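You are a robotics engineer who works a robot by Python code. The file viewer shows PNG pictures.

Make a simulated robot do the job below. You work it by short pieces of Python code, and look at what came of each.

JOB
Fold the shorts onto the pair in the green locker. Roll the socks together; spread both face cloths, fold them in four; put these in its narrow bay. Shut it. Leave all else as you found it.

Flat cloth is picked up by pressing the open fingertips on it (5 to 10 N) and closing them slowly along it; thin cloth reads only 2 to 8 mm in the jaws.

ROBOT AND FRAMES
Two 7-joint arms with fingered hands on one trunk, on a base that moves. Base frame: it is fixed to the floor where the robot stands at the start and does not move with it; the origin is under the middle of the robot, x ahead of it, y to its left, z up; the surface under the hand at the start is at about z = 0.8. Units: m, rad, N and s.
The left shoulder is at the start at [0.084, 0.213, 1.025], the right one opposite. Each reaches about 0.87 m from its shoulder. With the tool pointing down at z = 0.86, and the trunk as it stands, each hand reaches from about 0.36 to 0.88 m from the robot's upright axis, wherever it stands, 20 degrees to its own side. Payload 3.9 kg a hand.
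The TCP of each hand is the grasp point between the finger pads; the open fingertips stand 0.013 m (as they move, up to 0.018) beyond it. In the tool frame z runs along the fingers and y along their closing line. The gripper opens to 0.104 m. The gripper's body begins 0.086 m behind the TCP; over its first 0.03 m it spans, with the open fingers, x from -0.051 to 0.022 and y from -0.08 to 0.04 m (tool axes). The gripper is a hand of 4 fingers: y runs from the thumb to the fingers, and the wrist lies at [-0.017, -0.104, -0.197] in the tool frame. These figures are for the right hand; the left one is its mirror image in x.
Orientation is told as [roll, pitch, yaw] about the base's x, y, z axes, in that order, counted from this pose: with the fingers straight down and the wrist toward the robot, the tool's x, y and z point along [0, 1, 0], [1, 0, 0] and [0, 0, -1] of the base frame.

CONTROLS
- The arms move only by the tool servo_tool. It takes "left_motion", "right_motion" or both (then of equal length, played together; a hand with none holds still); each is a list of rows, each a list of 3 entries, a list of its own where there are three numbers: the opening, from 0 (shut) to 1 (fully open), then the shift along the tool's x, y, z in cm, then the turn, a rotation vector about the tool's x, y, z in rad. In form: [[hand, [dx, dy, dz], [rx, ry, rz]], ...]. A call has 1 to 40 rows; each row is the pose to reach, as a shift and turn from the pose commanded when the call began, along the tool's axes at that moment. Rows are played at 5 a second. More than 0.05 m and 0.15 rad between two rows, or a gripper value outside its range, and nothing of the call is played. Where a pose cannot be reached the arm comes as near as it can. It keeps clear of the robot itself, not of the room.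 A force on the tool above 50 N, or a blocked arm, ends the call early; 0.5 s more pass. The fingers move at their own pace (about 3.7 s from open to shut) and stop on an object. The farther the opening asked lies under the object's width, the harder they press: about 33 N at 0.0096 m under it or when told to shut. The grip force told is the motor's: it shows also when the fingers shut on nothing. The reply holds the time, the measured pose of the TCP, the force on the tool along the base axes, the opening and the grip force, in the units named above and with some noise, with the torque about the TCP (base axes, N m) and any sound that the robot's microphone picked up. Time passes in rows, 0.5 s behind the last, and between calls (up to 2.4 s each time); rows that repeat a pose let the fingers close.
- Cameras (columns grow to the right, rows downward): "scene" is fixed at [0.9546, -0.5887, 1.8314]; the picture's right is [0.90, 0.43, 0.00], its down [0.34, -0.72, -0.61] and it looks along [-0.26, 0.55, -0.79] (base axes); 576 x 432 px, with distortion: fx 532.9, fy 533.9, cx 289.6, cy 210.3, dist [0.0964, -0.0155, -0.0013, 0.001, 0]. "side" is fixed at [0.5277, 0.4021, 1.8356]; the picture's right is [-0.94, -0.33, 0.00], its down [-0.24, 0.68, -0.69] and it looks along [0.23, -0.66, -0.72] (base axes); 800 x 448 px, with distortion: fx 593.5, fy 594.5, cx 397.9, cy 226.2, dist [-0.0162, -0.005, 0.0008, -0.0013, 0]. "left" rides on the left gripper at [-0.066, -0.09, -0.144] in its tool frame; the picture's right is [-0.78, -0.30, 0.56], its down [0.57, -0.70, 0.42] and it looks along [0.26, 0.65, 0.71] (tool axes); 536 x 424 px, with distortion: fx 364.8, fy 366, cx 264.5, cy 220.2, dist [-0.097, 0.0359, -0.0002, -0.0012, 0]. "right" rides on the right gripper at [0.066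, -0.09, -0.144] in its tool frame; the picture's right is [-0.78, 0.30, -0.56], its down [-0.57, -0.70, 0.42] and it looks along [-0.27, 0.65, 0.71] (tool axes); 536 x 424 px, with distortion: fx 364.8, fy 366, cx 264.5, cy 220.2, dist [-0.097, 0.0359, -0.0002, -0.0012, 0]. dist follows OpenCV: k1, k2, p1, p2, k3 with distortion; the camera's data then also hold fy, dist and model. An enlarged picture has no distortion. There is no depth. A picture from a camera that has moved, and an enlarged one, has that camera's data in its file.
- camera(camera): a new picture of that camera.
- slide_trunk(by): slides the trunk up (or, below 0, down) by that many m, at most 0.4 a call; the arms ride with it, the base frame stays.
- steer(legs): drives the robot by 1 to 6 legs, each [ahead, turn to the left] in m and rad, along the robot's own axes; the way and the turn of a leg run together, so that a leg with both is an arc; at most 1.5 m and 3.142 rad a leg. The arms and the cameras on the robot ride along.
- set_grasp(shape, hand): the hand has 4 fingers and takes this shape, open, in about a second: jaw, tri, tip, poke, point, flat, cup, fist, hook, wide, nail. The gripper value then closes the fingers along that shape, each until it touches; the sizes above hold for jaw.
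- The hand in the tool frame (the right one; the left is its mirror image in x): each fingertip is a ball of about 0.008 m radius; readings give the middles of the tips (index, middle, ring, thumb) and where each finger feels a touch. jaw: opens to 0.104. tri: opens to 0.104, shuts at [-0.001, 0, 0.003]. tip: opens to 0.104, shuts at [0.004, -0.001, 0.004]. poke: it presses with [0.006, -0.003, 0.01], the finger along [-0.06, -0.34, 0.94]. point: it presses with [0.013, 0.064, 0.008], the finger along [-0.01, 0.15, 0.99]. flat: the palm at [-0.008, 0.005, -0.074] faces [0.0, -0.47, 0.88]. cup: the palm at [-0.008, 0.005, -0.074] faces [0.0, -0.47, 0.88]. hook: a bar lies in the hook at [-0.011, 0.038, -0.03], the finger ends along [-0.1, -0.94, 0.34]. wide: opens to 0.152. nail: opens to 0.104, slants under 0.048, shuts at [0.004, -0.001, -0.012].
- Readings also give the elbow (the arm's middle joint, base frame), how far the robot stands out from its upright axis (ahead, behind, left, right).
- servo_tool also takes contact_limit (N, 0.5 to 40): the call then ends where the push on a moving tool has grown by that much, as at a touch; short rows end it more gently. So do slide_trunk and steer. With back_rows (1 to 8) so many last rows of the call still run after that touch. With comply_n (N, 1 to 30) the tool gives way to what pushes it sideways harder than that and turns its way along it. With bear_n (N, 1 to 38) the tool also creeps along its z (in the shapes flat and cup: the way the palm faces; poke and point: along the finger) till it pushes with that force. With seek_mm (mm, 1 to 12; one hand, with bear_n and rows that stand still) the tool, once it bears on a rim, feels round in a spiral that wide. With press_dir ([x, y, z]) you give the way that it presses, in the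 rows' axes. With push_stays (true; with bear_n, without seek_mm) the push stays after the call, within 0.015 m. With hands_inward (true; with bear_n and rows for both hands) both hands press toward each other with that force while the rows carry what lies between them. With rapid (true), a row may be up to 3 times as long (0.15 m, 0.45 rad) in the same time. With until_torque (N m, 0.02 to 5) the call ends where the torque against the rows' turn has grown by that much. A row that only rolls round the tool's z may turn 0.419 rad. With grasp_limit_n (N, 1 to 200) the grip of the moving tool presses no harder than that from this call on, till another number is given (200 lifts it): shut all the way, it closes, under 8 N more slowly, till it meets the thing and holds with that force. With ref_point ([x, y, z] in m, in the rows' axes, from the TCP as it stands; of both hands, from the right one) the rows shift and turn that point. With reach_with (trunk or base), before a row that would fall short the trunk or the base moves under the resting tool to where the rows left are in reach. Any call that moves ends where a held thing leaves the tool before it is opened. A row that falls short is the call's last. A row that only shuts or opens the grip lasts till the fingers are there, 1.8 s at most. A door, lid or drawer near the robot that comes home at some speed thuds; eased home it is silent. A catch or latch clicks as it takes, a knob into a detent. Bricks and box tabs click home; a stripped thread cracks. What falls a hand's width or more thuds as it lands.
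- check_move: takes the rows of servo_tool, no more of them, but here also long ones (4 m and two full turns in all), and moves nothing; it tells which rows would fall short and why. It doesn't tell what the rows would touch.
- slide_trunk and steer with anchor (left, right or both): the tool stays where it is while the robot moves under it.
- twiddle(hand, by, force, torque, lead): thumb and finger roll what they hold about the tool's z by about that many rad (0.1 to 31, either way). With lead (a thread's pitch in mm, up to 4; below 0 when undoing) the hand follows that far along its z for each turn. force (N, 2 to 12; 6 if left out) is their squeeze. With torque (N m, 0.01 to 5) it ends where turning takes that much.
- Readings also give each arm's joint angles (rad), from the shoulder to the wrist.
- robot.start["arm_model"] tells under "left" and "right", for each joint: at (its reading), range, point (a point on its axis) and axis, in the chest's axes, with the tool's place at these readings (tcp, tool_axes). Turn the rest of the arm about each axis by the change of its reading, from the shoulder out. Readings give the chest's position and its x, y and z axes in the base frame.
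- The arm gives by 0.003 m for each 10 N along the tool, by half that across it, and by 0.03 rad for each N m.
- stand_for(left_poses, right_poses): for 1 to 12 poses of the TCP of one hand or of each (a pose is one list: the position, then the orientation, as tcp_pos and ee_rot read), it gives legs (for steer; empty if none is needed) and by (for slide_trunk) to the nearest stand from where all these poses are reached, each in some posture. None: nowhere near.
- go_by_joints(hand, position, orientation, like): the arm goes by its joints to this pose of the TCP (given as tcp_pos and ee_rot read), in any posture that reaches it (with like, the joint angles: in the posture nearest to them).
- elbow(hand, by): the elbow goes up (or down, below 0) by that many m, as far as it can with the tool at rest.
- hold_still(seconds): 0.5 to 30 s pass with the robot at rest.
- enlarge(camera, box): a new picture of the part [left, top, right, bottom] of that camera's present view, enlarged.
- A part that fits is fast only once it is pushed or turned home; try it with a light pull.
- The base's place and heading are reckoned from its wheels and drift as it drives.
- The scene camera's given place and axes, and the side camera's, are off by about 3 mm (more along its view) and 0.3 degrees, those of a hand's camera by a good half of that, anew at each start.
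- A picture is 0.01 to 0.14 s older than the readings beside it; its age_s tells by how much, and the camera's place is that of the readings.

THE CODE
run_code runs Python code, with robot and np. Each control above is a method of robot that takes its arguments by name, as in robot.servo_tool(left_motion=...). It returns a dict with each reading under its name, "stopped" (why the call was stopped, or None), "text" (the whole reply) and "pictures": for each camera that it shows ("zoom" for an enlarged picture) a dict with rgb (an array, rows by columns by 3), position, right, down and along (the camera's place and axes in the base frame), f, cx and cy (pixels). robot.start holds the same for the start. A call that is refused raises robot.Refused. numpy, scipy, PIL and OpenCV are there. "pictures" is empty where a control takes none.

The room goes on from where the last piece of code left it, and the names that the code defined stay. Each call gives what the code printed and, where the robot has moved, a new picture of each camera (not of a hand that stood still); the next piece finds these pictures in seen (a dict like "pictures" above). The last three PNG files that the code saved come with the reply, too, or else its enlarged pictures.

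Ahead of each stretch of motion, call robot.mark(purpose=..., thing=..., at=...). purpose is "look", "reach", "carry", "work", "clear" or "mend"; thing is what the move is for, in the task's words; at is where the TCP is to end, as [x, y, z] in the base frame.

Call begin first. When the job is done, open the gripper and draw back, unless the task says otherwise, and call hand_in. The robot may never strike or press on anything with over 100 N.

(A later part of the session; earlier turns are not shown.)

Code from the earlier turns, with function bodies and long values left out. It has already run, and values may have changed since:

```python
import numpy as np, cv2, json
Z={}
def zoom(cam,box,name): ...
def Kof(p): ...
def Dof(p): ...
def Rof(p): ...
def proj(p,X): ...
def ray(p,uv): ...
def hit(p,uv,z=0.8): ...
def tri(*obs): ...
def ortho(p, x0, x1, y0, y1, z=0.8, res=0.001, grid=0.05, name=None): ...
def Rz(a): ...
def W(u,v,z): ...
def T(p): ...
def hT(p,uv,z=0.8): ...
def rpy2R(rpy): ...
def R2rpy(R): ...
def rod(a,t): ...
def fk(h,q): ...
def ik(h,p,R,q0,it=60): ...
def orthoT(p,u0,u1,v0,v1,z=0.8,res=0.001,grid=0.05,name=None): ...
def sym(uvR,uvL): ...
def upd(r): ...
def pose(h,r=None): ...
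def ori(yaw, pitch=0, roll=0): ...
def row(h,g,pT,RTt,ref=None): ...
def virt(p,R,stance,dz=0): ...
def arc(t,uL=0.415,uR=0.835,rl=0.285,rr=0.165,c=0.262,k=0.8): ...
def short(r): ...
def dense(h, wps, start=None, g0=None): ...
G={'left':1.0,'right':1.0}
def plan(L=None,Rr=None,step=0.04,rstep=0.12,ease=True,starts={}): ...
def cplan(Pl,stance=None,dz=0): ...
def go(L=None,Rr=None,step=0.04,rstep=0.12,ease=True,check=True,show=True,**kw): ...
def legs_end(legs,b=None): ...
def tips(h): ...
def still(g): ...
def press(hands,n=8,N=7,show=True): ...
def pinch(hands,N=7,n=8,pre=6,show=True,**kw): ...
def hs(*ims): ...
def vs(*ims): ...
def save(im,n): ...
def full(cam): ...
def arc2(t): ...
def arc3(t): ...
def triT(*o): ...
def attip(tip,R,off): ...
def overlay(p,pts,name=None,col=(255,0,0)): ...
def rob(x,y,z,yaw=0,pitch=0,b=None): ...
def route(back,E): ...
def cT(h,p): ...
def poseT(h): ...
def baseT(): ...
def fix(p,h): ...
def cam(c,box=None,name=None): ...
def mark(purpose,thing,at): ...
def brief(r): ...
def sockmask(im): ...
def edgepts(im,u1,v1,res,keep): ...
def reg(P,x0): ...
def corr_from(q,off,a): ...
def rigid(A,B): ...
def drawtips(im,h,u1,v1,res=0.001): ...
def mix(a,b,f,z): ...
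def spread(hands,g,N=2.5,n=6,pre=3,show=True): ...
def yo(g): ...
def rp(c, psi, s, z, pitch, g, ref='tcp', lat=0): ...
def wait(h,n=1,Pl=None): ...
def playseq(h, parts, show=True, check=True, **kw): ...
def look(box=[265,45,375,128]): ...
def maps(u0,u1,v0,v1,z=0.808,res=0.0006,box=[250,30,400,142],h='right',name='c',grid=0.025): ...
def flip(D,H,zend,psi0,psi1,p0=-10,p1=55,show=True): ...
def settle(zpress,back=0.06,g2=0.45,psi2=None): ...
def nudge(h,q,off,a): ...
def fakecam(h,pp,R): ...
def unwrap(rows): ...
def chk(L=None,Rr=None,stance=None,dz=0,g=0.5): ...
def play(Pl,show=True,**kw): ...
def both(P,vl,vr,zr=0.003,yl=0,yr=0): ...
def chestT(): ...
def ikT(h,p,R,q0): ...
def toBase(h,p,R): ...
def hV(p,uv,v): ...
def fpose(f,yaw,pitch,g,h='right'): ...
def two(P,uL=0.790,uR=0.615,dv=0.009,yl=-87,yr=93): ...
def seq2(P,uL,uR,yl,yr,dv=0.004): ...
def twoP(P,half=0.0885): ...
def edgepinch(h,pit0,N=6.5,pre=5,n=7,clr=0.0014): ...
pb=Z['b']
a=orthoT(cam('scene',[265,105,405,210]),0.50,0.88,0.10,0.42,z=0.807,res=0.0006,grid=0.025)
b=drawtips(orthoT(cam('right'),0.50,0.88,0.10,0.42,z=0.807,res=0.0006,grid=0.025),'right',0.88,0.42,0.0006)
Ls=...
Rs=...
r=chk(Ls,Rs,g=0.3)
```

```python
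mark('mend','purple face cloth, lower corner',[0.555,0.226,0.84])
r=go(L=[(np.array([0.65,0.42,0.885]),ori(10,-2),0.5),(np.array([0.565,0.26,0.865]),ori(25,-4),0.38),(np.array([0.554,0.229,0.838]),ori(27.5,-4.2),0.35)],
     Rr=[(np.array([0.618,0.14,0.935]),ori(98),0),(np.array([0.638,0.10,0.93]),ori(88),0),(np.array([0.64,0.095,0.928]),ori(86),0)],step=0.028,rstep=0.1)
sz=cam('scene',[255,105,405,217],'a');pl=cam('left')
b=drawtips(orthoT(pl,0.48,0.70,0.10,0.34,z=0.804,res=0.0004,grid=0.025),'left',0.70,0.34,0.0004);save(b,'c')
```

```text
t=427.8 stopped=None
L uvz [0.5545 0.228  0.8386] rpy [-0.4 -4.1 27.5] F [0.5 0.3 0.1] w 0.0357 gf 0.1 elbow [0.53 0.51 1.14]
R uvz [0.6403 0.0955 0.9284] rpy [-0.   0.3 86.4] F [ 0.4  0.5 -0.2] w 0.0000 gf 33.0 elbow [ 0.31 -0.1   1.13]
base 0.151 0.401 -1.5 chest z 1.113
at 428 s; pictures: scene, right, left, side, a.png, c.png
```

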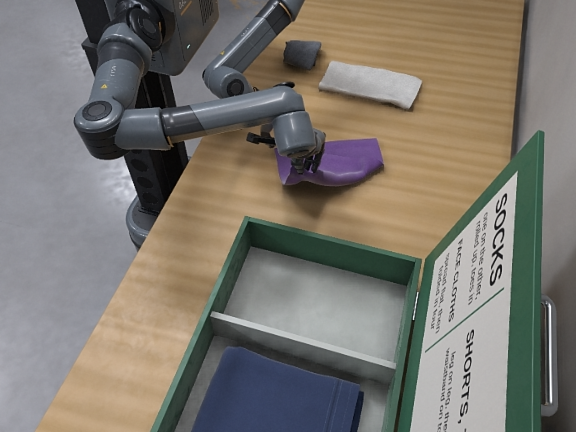

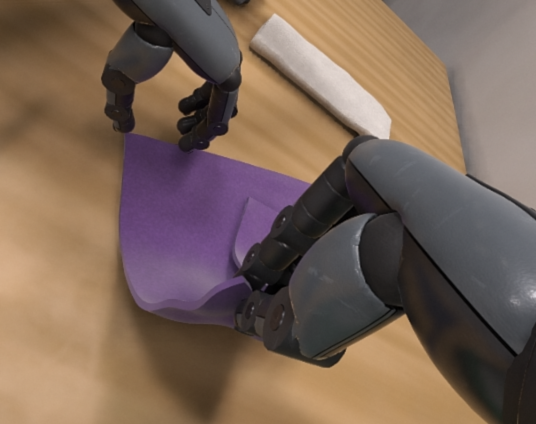

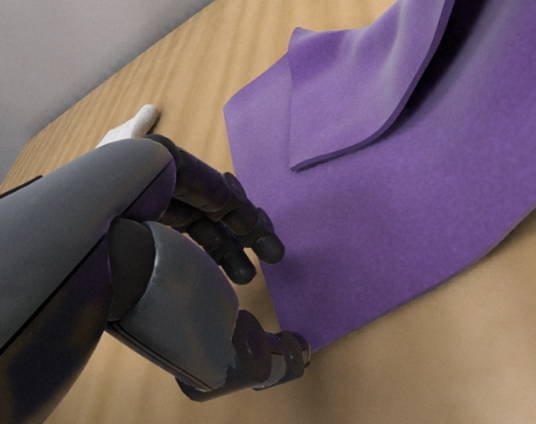

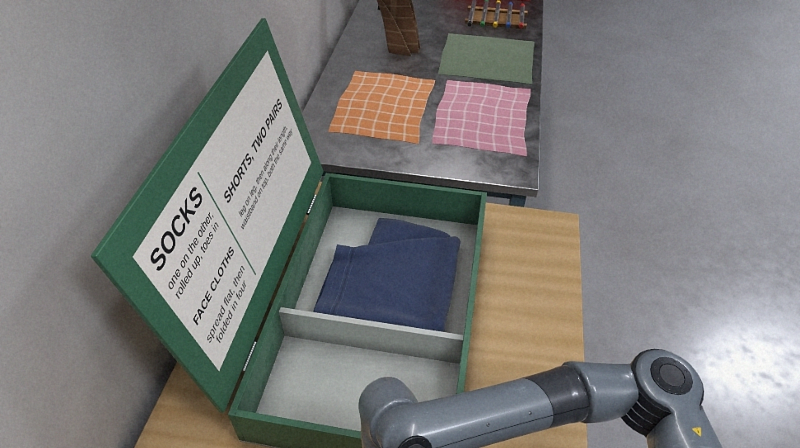

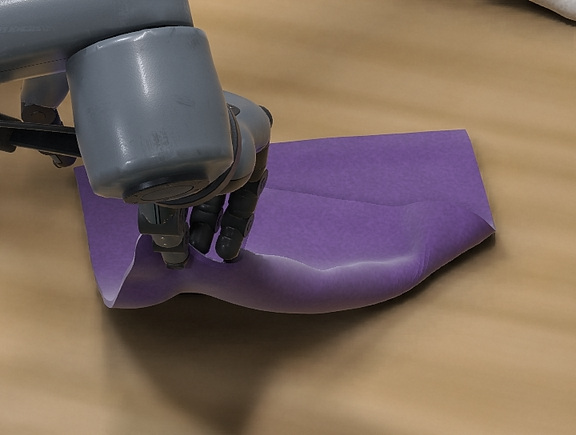

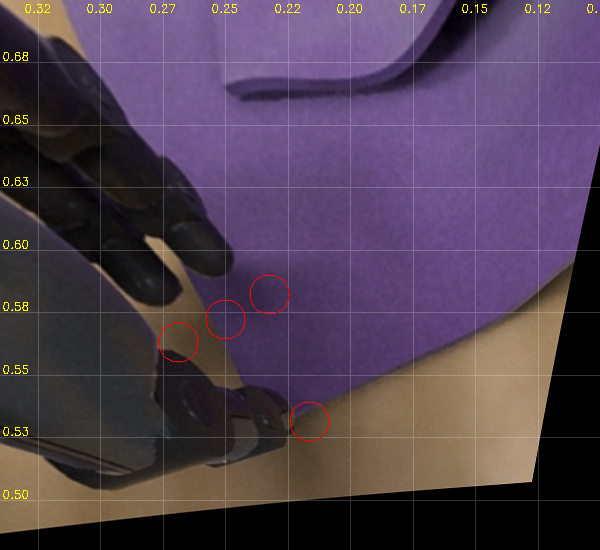

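```python
r=go(L=[(np.array([0.5548,0.217,0.828]),ori(27,-4.4),0.35),(np.array([0.555,0.2145,0.816]),ori(27,-4.4),0.35)],step=0.01,show=False)
pl=cam('left',[160,200,400,424],'b')
g0=0.35;rows=[[g0,[0,0,0],[0,0,0]]]*6
for i in range(7):
    g=g0*(1-(i+1)/7);pit=max(-10,-np.degrees(0.004/(2*yo(g))))
    rows=rows+[[g,[0,0,0],[np.radians(pit+4.4),0,0]]]
rows=rows+[rows[-1]]*2
r=upd(robot.servo_tool(left_motion=rows,bear_n=6.5));brief(r)
if not r['stopped']:G['left']=0.0
pl=cam('left',[160,200,400,424],'c');pr=cam('right',[70,50,270,220],'a')
```

```text
t=432.6 stopped=None
L uvz [0.5562 0.2151 0.8112] rpy [ -0.  -10.2  27. ] F [-0.1  1.4  8. ] w 0.0069 gf 32.4 elbow [0.51 0.48 1.12]
R uvz [0.6395 0.0959 0.9288] rpy [-0.1  0.4 86.4] F [-0.1  0.3  0.1] w 0.0000 gf 33.2 elbow [ 0.31 -0.1   1.13]
base 0.151 0.401 -1.5 chest z 1.114
at 433 s; pictures: scene, left, side, b.png, c.png, a.png
```

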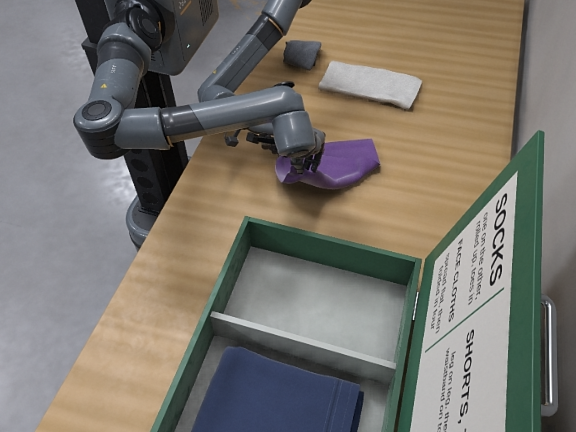

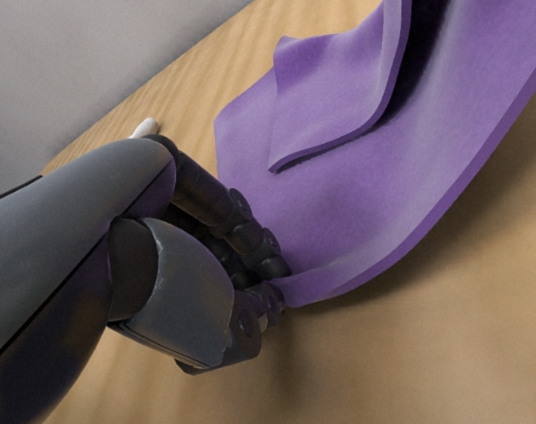

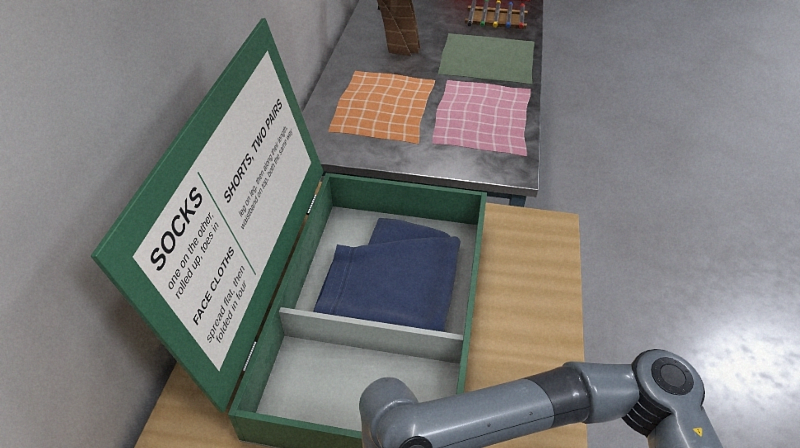

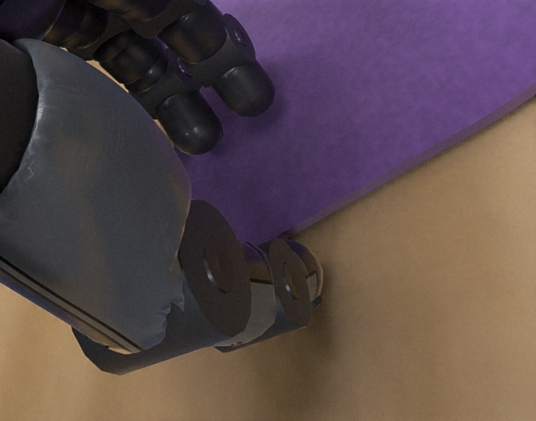

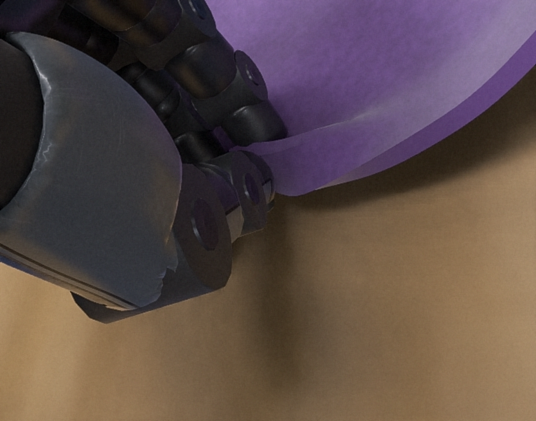

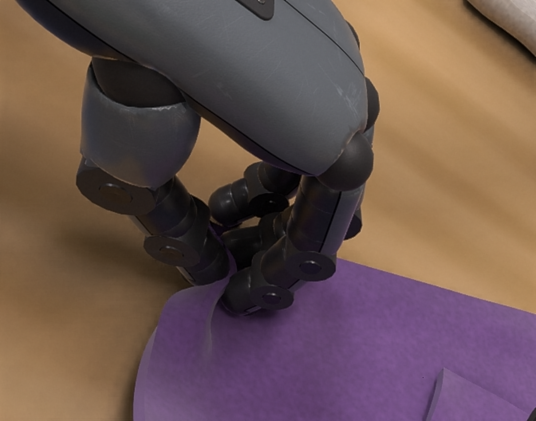

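```python
mark('mend','purple face cloth',[0.63,0.24,1.11])
r=go(L=[(np.array([0.562,0.222,0.845]),ori(26,-7),0),(np.array([0.595,0.28,0.95]),ori(18,-2),0),(np.array([0.62,0.345,1.105]),ori(5,0),0)],
     Rr=[(np.array([0.64,0.097,0.94]),ori(83),0),(np.array([0.64,0.105,1.0]),ori(70),0),(np.array([0.635,0.13,1.115]),ori(52),0)],step=0.02,rstep=0.08)
sz=cam('scene',[230,20,450,185],'a')
```

```text
t=436.9 stopped=None
L uvz [0.6205 0.3444 1.101 ] rpy [-0.1  0.   5.2] F [ 1.4 -3.5  0.2] w 0.0039 gf 33.1 elbow [0.5  0.7  1.26]
R uvz [0.6356 0.1305 1.1152] rpy [ 0.3 -0.4 51.7] F [-0.9  5.3 -0.4] w 0.0000 gf 33.0 elbow [ 0.28 -0.1   1.19]
base 0.151 0.401 -1.5 chest z 1.112
at 437 s; pictures: scene, right, left, side, a.png
```

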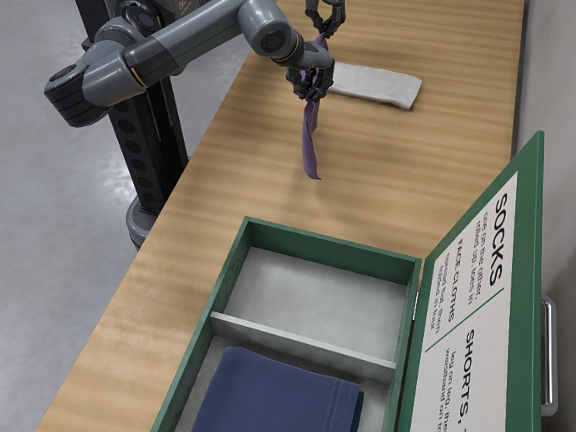

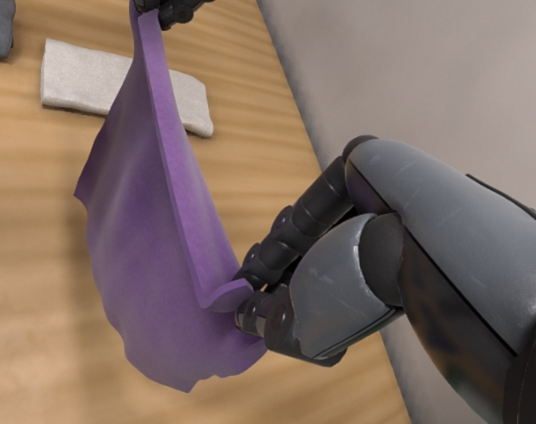

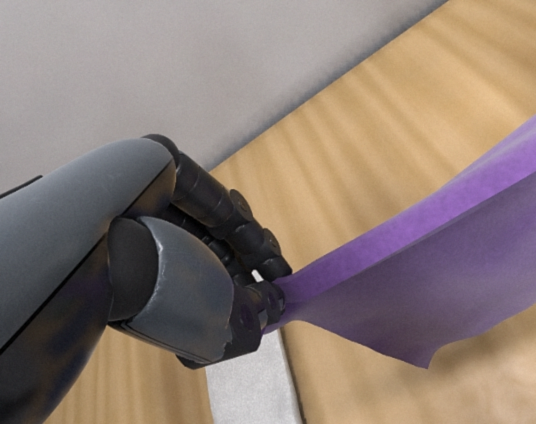

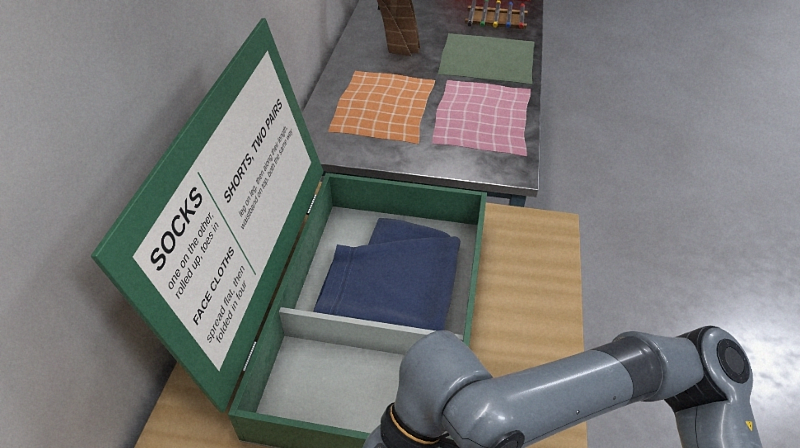

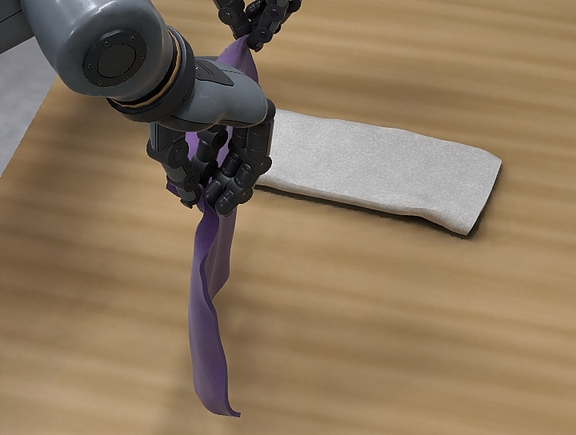

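```python
sz=Z['a'];pr=cam('right');pl=cam('left')
print(triT((pr,(74,195)),(pl,(428,368))))
print(triT((pr,(189,393)),(sz,(240,415))))
print(triT((pr,(74,195)),(sz,(167,188))))
pr2=cam('right',[50,170,310,410],'b')
```

```text
(array([0.6049, 0.3247, 0.8565]), array([0.0008, 0.0008]))
(array([0.6907, 0.0866, 0.8823]), array([0.0003, 0.0003]))
(array([0.5769, 0.2493, 0.9854]), array([0.0037, 0.0037]))
at 439 s; pictures: b.png
```

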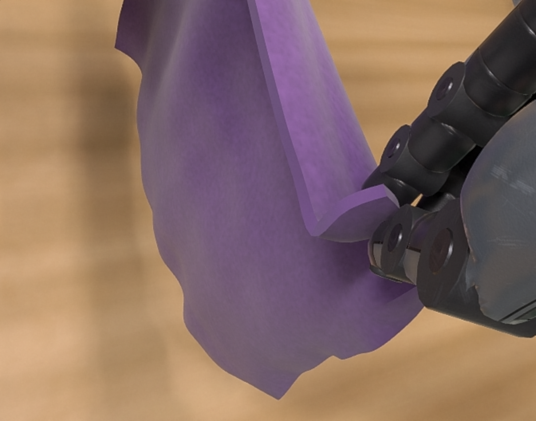

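```python
mark('work','purple face cloth, fold in half',[0.75,0.24,0.93])
P=[(0.585,1.085,35,20),(0.565,1.056,25,28),(0.582,1.035,25,28),(0.635,1.0,28,28),(0.695,0.962,33,26),(0.748,0.93,40,24)]
r=go(L=[(np.array([u-0.005,0.344,z]),ori(4,0),0) for u,z,y,ro in P],Rr=[(np.array([u+0.005,0.137,z+0.002]),ori(y,0,ro),0) for u,z,y,ro in P],step=0.018,rstep=0.09)
sz=cam('scene',[255,85,415,205],'a')
```

```text
t=444.2 stopped=None
L uvz [0.7428 0.3446 0.9288] rpy [0.2 0.3 3.8] F [ 0.5  0.  -0.1] w 0.0030 gf 32.9 elbow [0.53 0.68 1.18]
R uvz [0.7528 0.1347 0.9313] rpy [23.8  0.3 39.8] F [-0.1  2.   0.2] w 0.0000 gf 33.1 elbow [ 0.39 -0.06  1.1 ]
base 0.151 0.401 -1.5 chest z 1.112
at 444 s; pictures: scene, right, left, side, a.png
```

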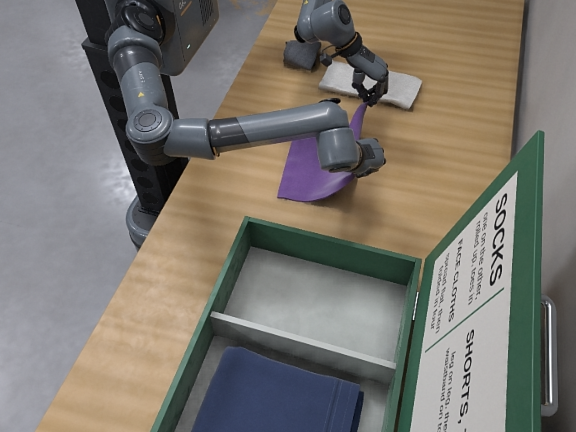

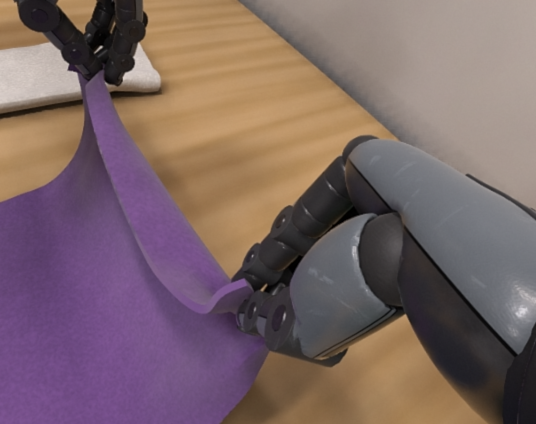

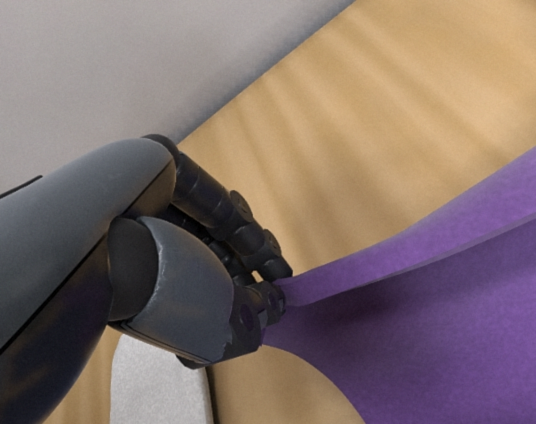

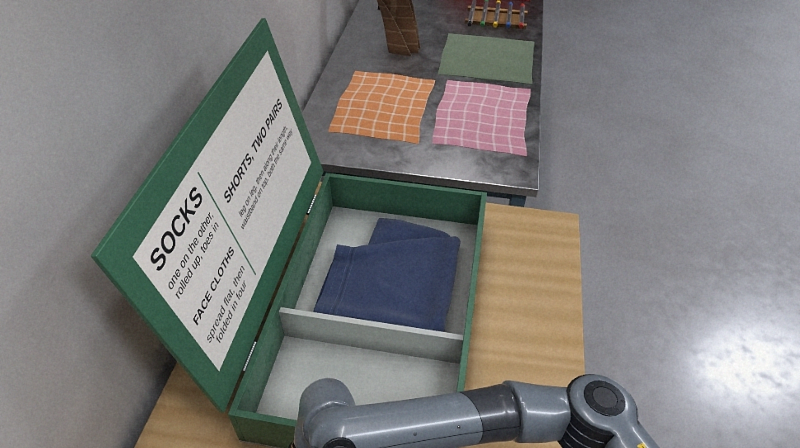

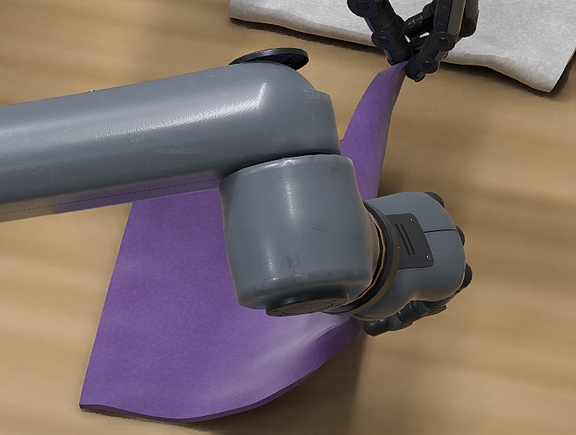

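```python
sz=Z['a']
for uv in [(80,405),(107,300),(133,203),(170,421),(250,408)]:print(np.round(hT(sz,uv,0.804),3))
a=orthoT(sz,0.52,0.82,0.03,0.42,z=0.804,res=0.0007,grid=0.025)
b=drawtips(orthoT(cam('right'),0.52,0.82,0.03,0.42,z=0.804,res=0.0007,grid=0.025),'right',0.82,0.42,0.0007)
save(hs(a,b),'c')
sd=cam('side',[300,380,600,448],'b')
```

```text
[0.588 0.064 0.804]
[0.577 0.162 0.804]
[0.567 0.26  0.804]
[0.65  0.068 0.804]
[0.7   0.095 0.804]
at 444 s; pictures: c.png, b.png
```

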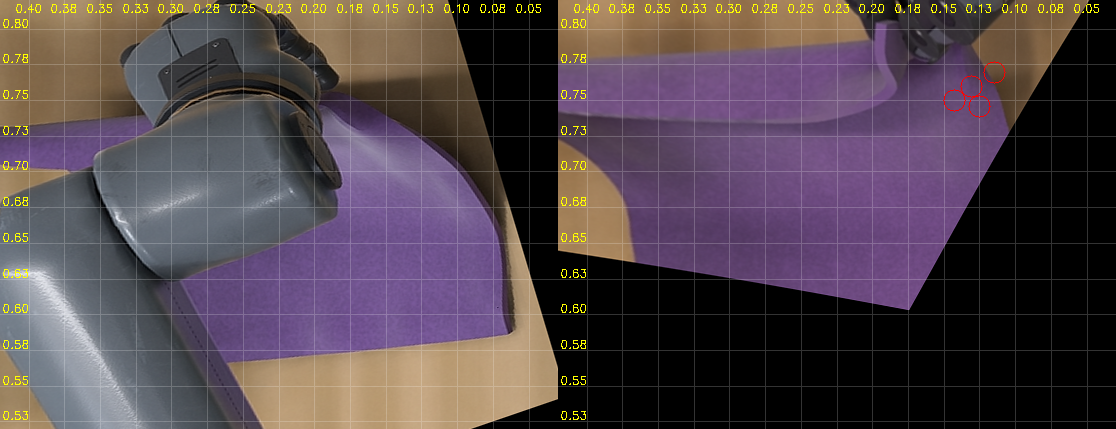

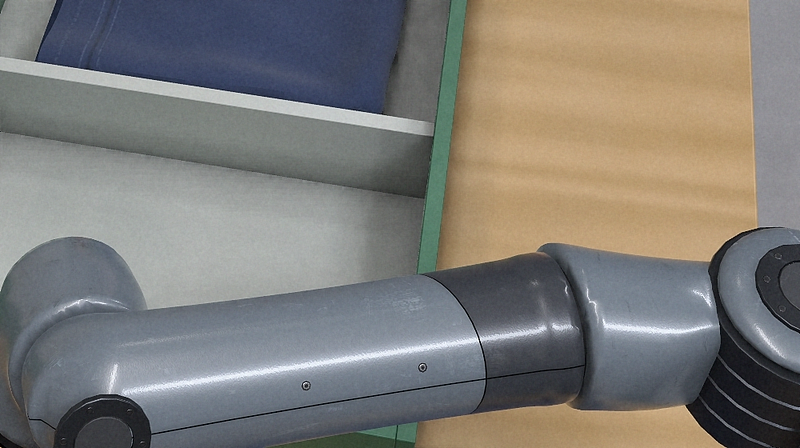

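```python
Lw=[(np.array([u,v,z]),ori(6,p),0) for u,v,z,p in [(0.70,0.343,0.926,-3),(0.655,0.339,0.903,-9),(0.615,0.335,0.866,-16),(0.592,0.333,0.836,-20)]]
Rw=[(np.array([u,v,z]),ori(y,p,ro),0) for u,v,z,y,p,ro in [(0.717,0.133,0.931,48,-5,20),(0.674,0.127,0.908,58,-12,14),(0.634,0.121,0.871,68,-19,8),(0.610,0.117,0.841,75,-23,4)]]
r=go(L=Lw,Rr=Rw,step=0.016,rstep=0.08)
sz=cam('scene',[255,95,395,210],'a')
```

```text
t=447.6 stopped=None
L uvz [0.5905 0.3328 0.836 ] rpy [ -0.  -19.9   6. ] F [ 0.6 -2.2 -0.4] w 0.0027 gf 32.9 elbow [0.54 0.63 1.13]
R uvz [0.6096 0.1171 0.8412] rpy [  3.8 -23.4  75.2] F [-0.5  4.4  0.1] w 0.0000 gf 33.5 elbow [ 0.26 -0.11  1.09]
base 0.151 0.401 -1.5 chest z 1.113
at 448 s; pictures: scene, right, left, side, a.png
```

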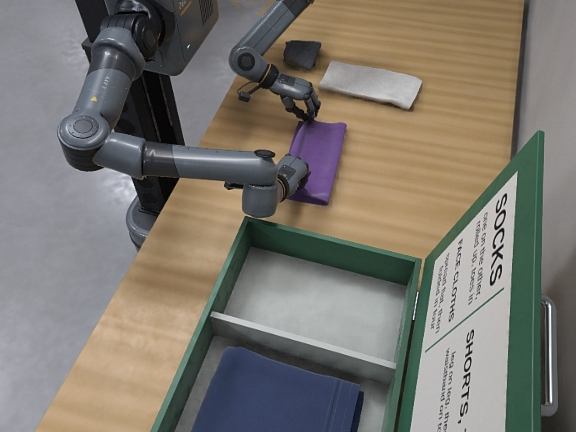

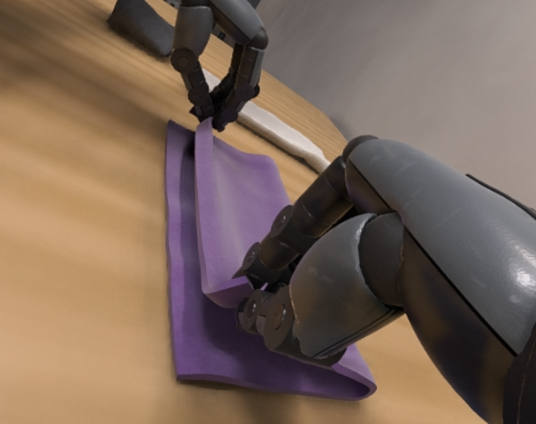

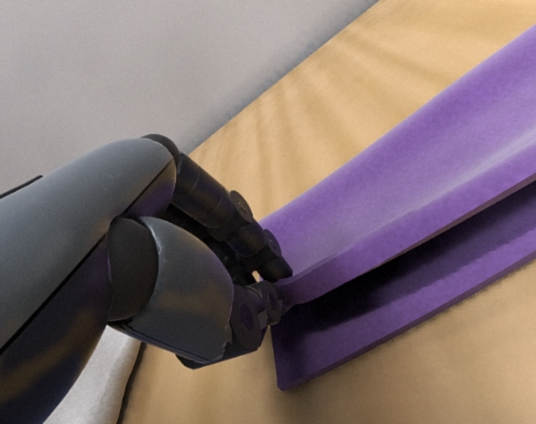

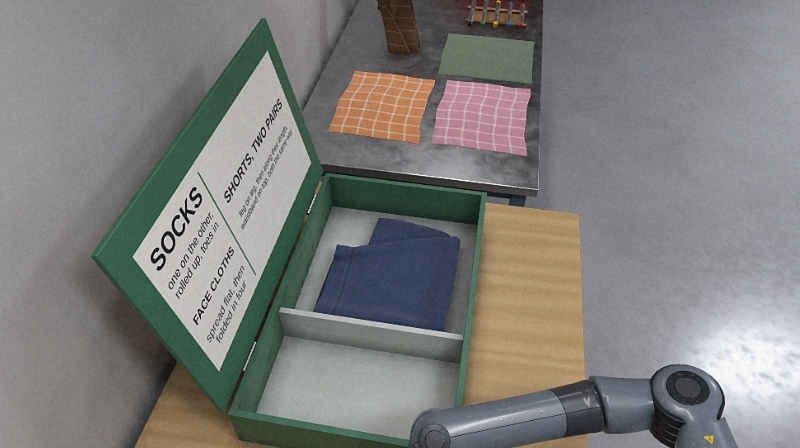

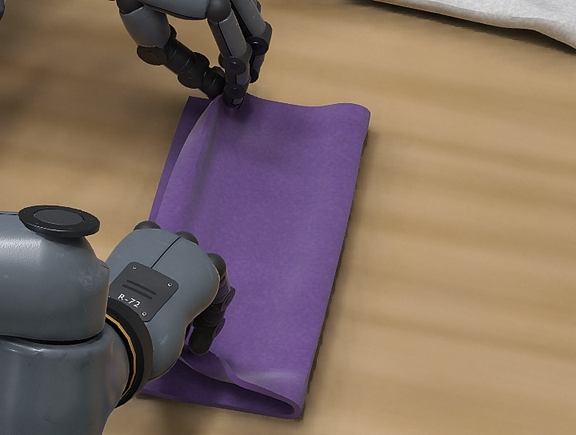

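```python
sz=Z['a'];pr=cam('right');pl=cam('left')
a=hT(pr,(178,378),0.802);b=hT(pr,(376,390),0.809);print(a,b,np.linalg.norm((a-b)[:2]))
a=hT(sz,(190,97),0.804);b=hT(sz,(370,110),0.813);print(a,b,np.linalg.norm((a-b)[:2]))
print(hT(sz,(304,414),0.809),hT(pl,(280,388),0.802))
```

```text
[0.587  0.0873 0.802 ] [0.7257 0.106  0.809 ] 0.139980026714808
[0.5641 0.3421 0.804 ] [0.695 0.357 0.813] 0.13173708940394316
[0.7169 0.0749 0.809 ] [0.5636 0.3533 0.802 ]
at 448 s; pictures: none, as the robot has not moved
```

```python
mark('clear','purple face cloth',[0.58,0.22,0.89])
Lw=[(np.array([u,v,z]),ori(6,p),g) for u,v,z,p,g in [(0.591,0.332,0.834,-20,0.1),(0.590,0.332,0.834,-20,0.2),(0.586,0.332,0.835,-20,0.3),(0.578,0.333,0.838,-20,0.4),(0.568,0.335,0.848,-18,0.45),(0.563,0.34,0.866,-14,0.5),(0.565,0.35,0.888,-8,0.5)]]
Rw=[(np.array([u,v,z]),ori(y,p,ro),g) for u,v,z,y,p,ro,g in [(0.61,0.118,0.839,75,-23,4,0.1),(0.609,0.116,0.839,75,-23,4,0.2),(0.607,0.11,0.84,75,-23,4,0.3),(0.604,0.10,0.843,75,-22,3,0.4),(0.601,0.09,0.853,76,-18,2,0.45),(0.602,0.085,0.872,78,-12,1,0.5),(0.607,0.088,0.893,80,-6,0,0.5)]]
Pl={'left':Lw,'right':Rw};c=cplan(Pl);print(c)
if not c:r=play(Pl)
sz=cam('scene',[255,100,395,215],'a')
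```

```text
t=450.1 stopped=None
L uvz [0.5657 0.3504 0.8885] rpy [ 0.1 -8.2  6. ] F [ 0.2  0.5 -0.3] w 0.0507 gf 0.0 elbow [0.54 0.68 1.15]
R uvz [0.6073 0.0892 0.8927] rpy [ 0.1 -5.7 80.1] F [-0.5 -0.   0.4] w 0.0501 gf 0.0 elbow [ 0.27 -0.11  1.14]
base 0.151 0.401 -1.5 chest z 1.115
at 450 s; pictures: scene, right, left, side, a.png
```

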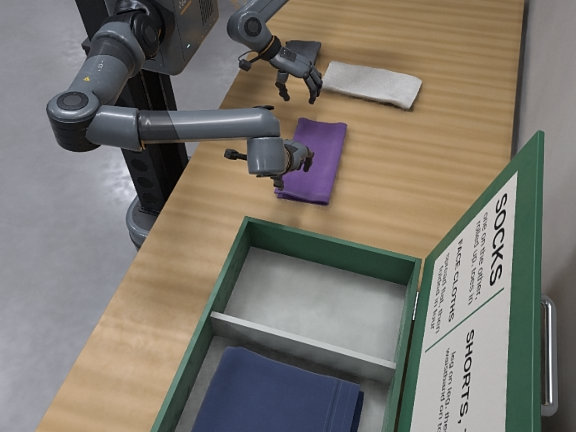

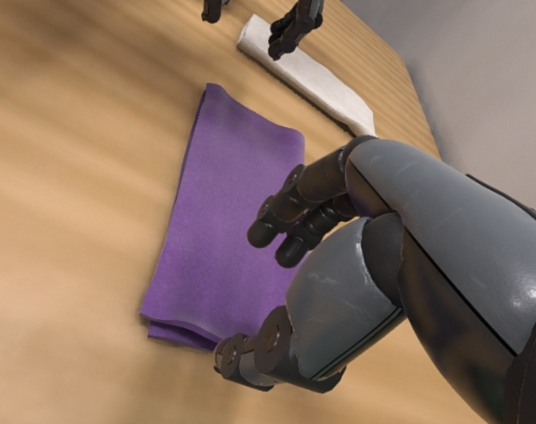

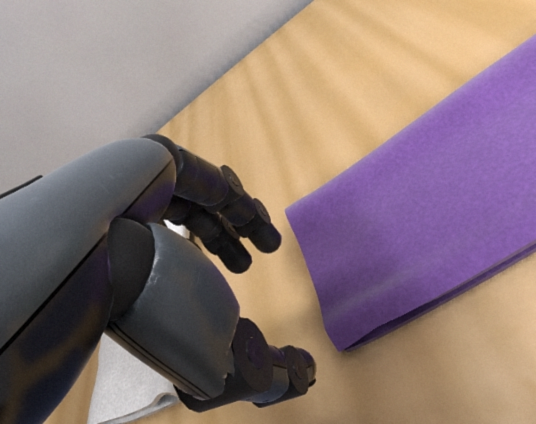

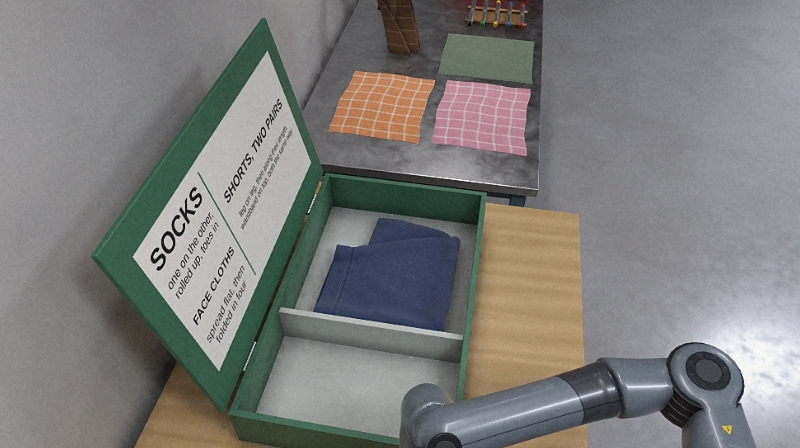

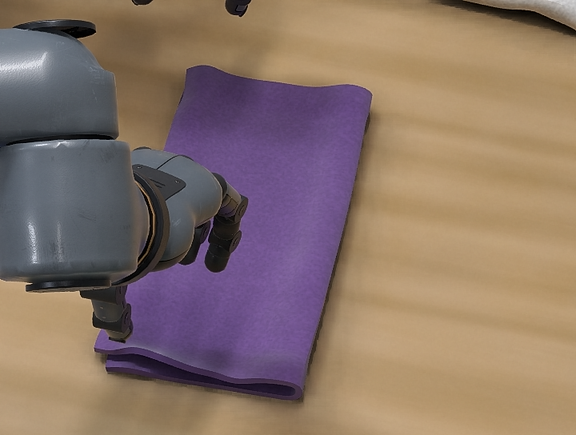

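```python
mark('reach','face cloths, ends of the strips',[0.73,0.45,0.85])
r=go(L=[(np.array([0.66,0.44,0.905]),ori(2,-3),0.47),(np.array([0.80,0.54,0.885]),ori(-4,3),0.44),(np.array([0.835,0.552,0.85]),ori(-5,4.3),0.44)],
     Rr=[(np.array([0.615,0.17,0.90]),ori(87,-2),0.47),(np.array([0.628,0.31,0.885]),ori(95,3),0.44),(np.array([0.63,0.346,0.852]),ori(96,4.3),0.44)],step=0.032,rstep=0.1)
pr=cam('right');pl=cam('left');sz=cam('scene',[255,45,445,215])
b=drawtips(orthoT(pr,0.52,0.76,0.22,0.44,z=0.809,res=0.0005,grid=0.025),'right',0.76,0.44,0.0005)
c=drawtips(orthoT(pl,0.70,0.94,0.44,0.66,z=0.809,res=0.0005,grid=0.025),'left',0.94,0.66,0.0005)
save(hs(b,c),'b');save(orthoT(sz,0.50,0.92,0.02,0.70,z=0.809,res=0.0009,grid=0.05),'a')
```

```text
t=453.4 stopped=None
L uvz [0.8361 0.5513 0.8484] rpy [-0.1  4.4 -5.1] F [0.5 0.5 0.2] w 0.0465 gf 0.0 elbow [0.48 0.79 1.16]
R uvz [0.6314 0.346  0.8517] rpy [ 0.   4.  95.7] F [0.1 0.5 0.5] w 0.0468 gf 0.0 elbow [ 0.43 -0.01  1.04]
base 0.151 0.401 -1.5 chest z 1.113
at 453 s; pictures: scene, right, left, side, b.png, a.png
```

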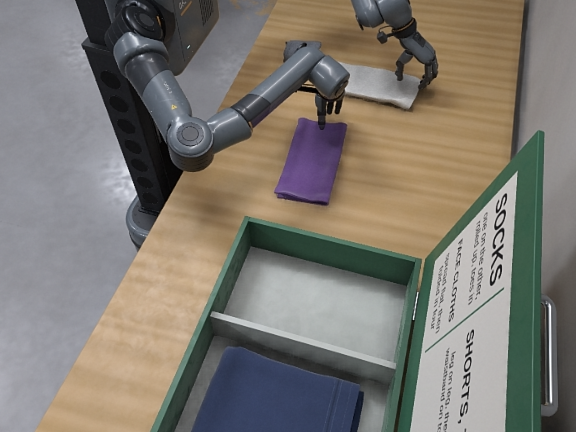

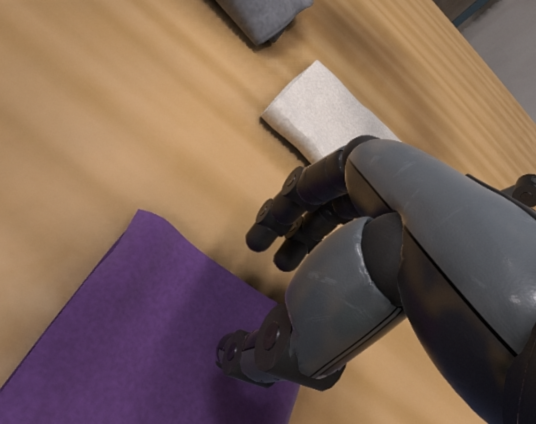

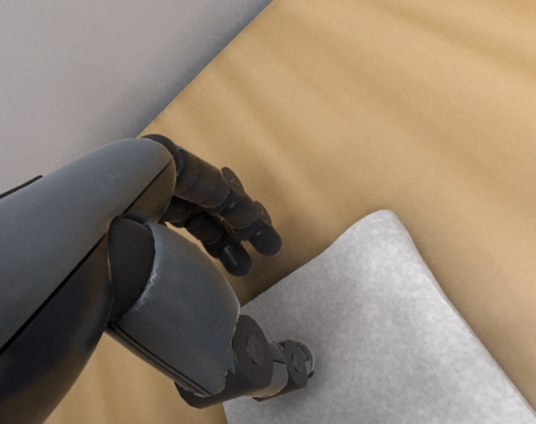

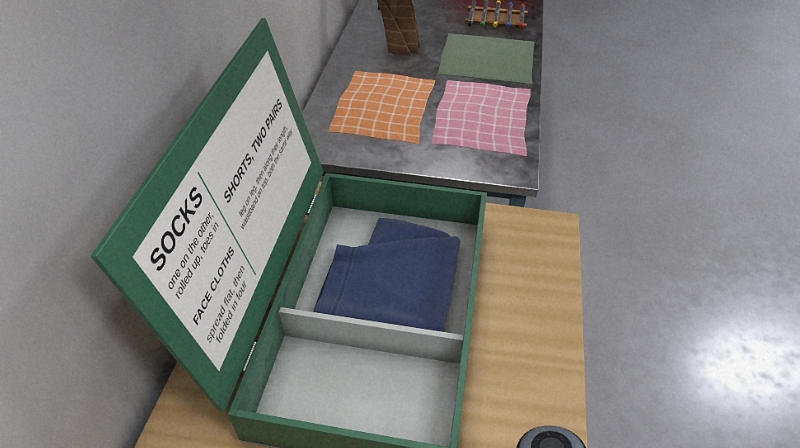

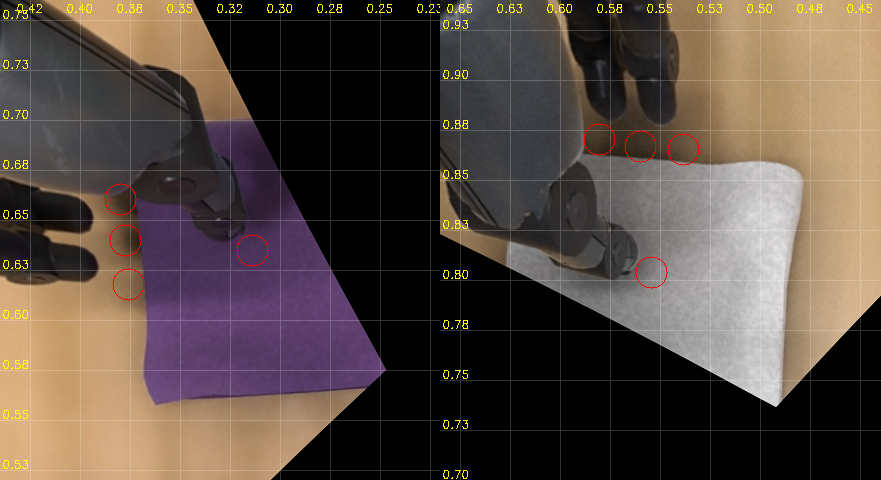

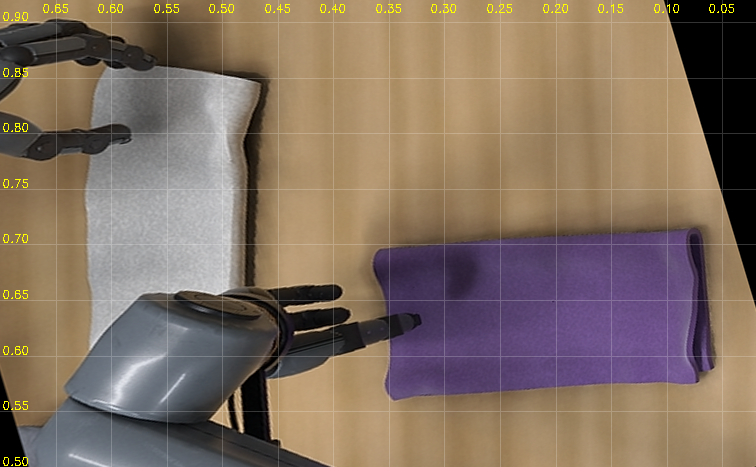

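```python
r=go(L=[(np.array([0.840,0.553,0.835]),ori(-4,4),0.5),(np.array([0.840,0.553,0.819]),ori(-4,4),0.5)],Rr=[(np.array([0.627,0.347,0.838]),ori(94,4),0.5),(np.array([0.627,0.347,0.823]),ori(94,4),0.5)],step=0.012,show=False)
def pinchrows(g0,pit0,clr,cap,pre=6,n=8):
    rows=[[g0,[0,0,0],[0,0,0]]]*pre
    for i in range(n):
        g=g0*(1-(i+1)/n);pit=np.clip(np.degrees(clr/(2*yo(g))),-cap,cap)
        rows=rows+[[g,[0,0,0],[float(np.radians(pit-pit0)),0,0]]]
    return rows+[rows[-1]]*2
rows=pinchrows(0.5,4,0.0047,10)
r=upd(robot.servo_tool(left_motion=rows,right_motion=rows,bear_n=7));brief(r)
if not r['stopped']:G['left']=G['right']=0.0
pr=cam('right',[110,180,370,400],'a');pl=cam('left',[166,180,426,400],'b');sz=cam('scene',[280,50,445,174],'c')
```

```text
t=459.4 stopped=None
L uvz [0.8393 0.5535 0.8135] rpy [-0.2  9.3 -3.9] F [0.3 1.8 8.9] w 0.0102 gf 33.0 elbow [0.5  0.77 1.14]
R uvz [0.6263 0.3467 0.8199] rpy [-0.2  9.9 94.3] F [1.4 0.9 6.2] w 0.0123 gf 33.3 elbow [ 0.44 -0.    1.03]
base 0.151 0.401 -1.5 chest z 1.113
left_touch: [[-0.0113, 0.0149, 0.0132], -, -, -]
at 459 s; pictures: scene, right, left, side, a.png, b.png, c.png
```

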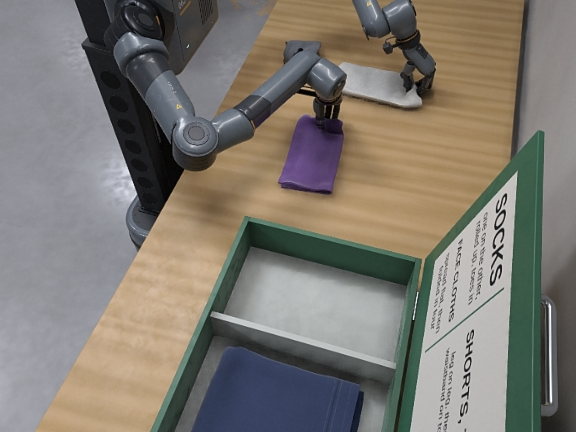

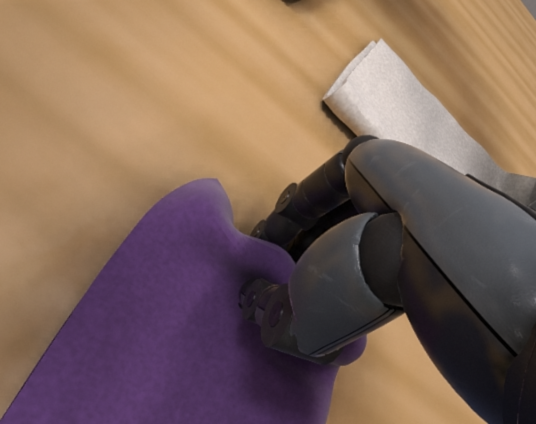

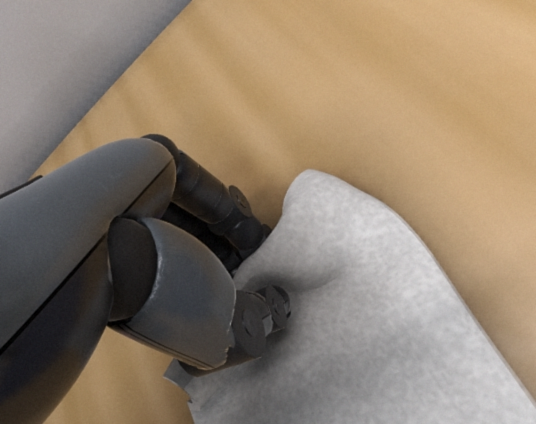

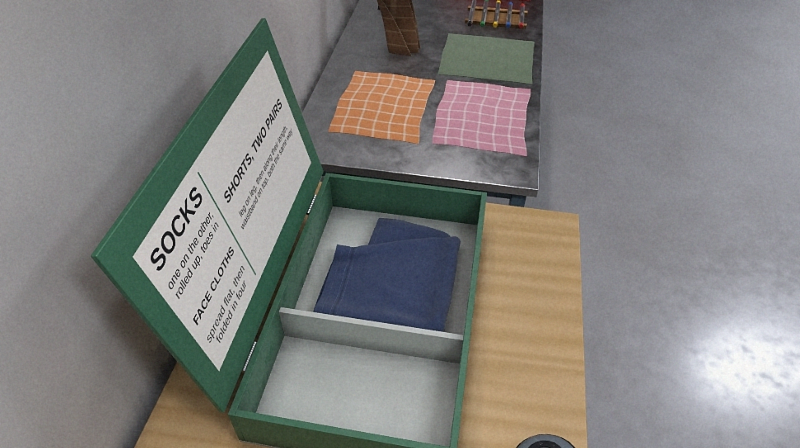

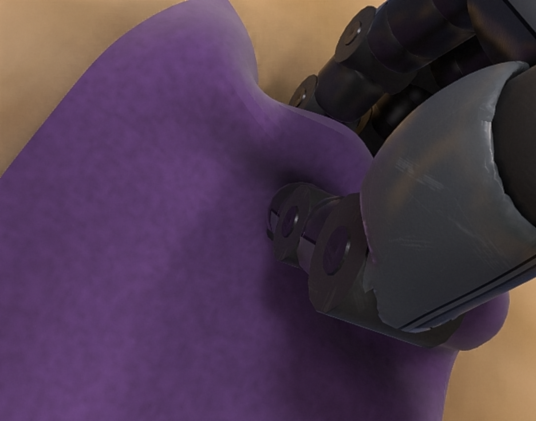

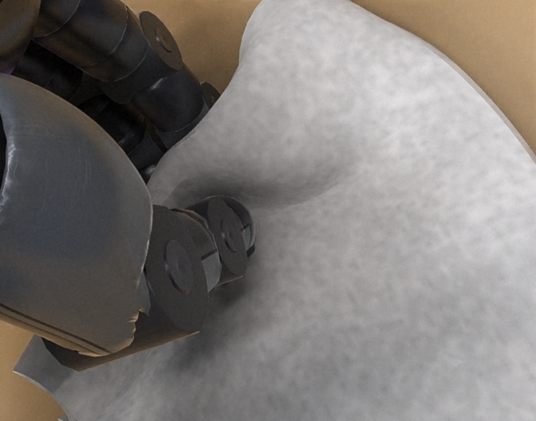

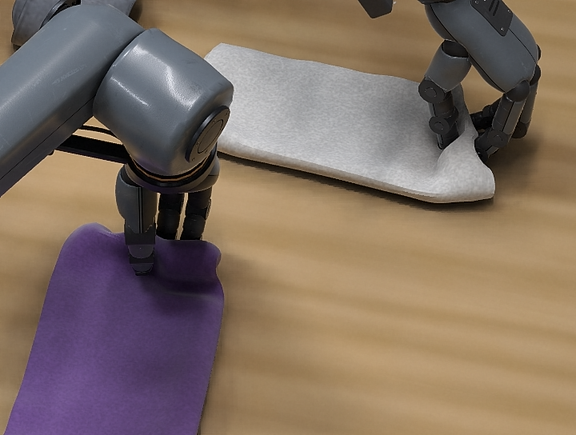

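```python
mark('work','face cloths, fold in four',[0.68,0.39,0.92])
aL=np.radians(-4);dL=np.array([np.cos(aL),np.sin(aL)]);aR=np.radians(94);dR=np.array([np.cos(aR),np.sin(aR)])
oL=np.array([0.8393,0.5535])-0.232*dL;oR=np.array([0.6263,0.3467])-0.232*dR
def arcs(P):
    return dict(L=[(np.r_[oL+s*dL,0.80+h],ori(-4,p),g) for s,h,p,g in P],Rr=[(np.r_[oR+s*dR,0.804+h],ori(94,p),g) for s,h,p,g in P])
r=go(**arcs([(0.226,0.04,9,0),(0.205,0.08,6,0),(0.168,0.112,0,0),(0.125,0.122,-7,0)]),step=0.016,rstep=0.08)
sz=cam('scene',[265,40,445,210],'a');print(oL,oR)
```

```text
t=462.4 stopped=None
L uvz [0.7329 0.561  0.9171] rpy [ 0.3 -6.3 -4. ] F [ 0.2  0.9 -0.4] w 0.0087 gf 32.6 elbow [0.4  0.86 1.19]
R uvz [0.6349 0.2396 0.9232] rpy [ 0.1 -6.6 93.7] F [-0.5  0.5  0.2] w 0.0090 gf 33.3 elbow [ 0.36 -0.07  1.07]
base 0.151 0.401 -1.5 chest z 1.113
[0.6079 0.5697] [0.6425 0.1153]
at 462 s; pictures: scene, right, left, side, a.png
```

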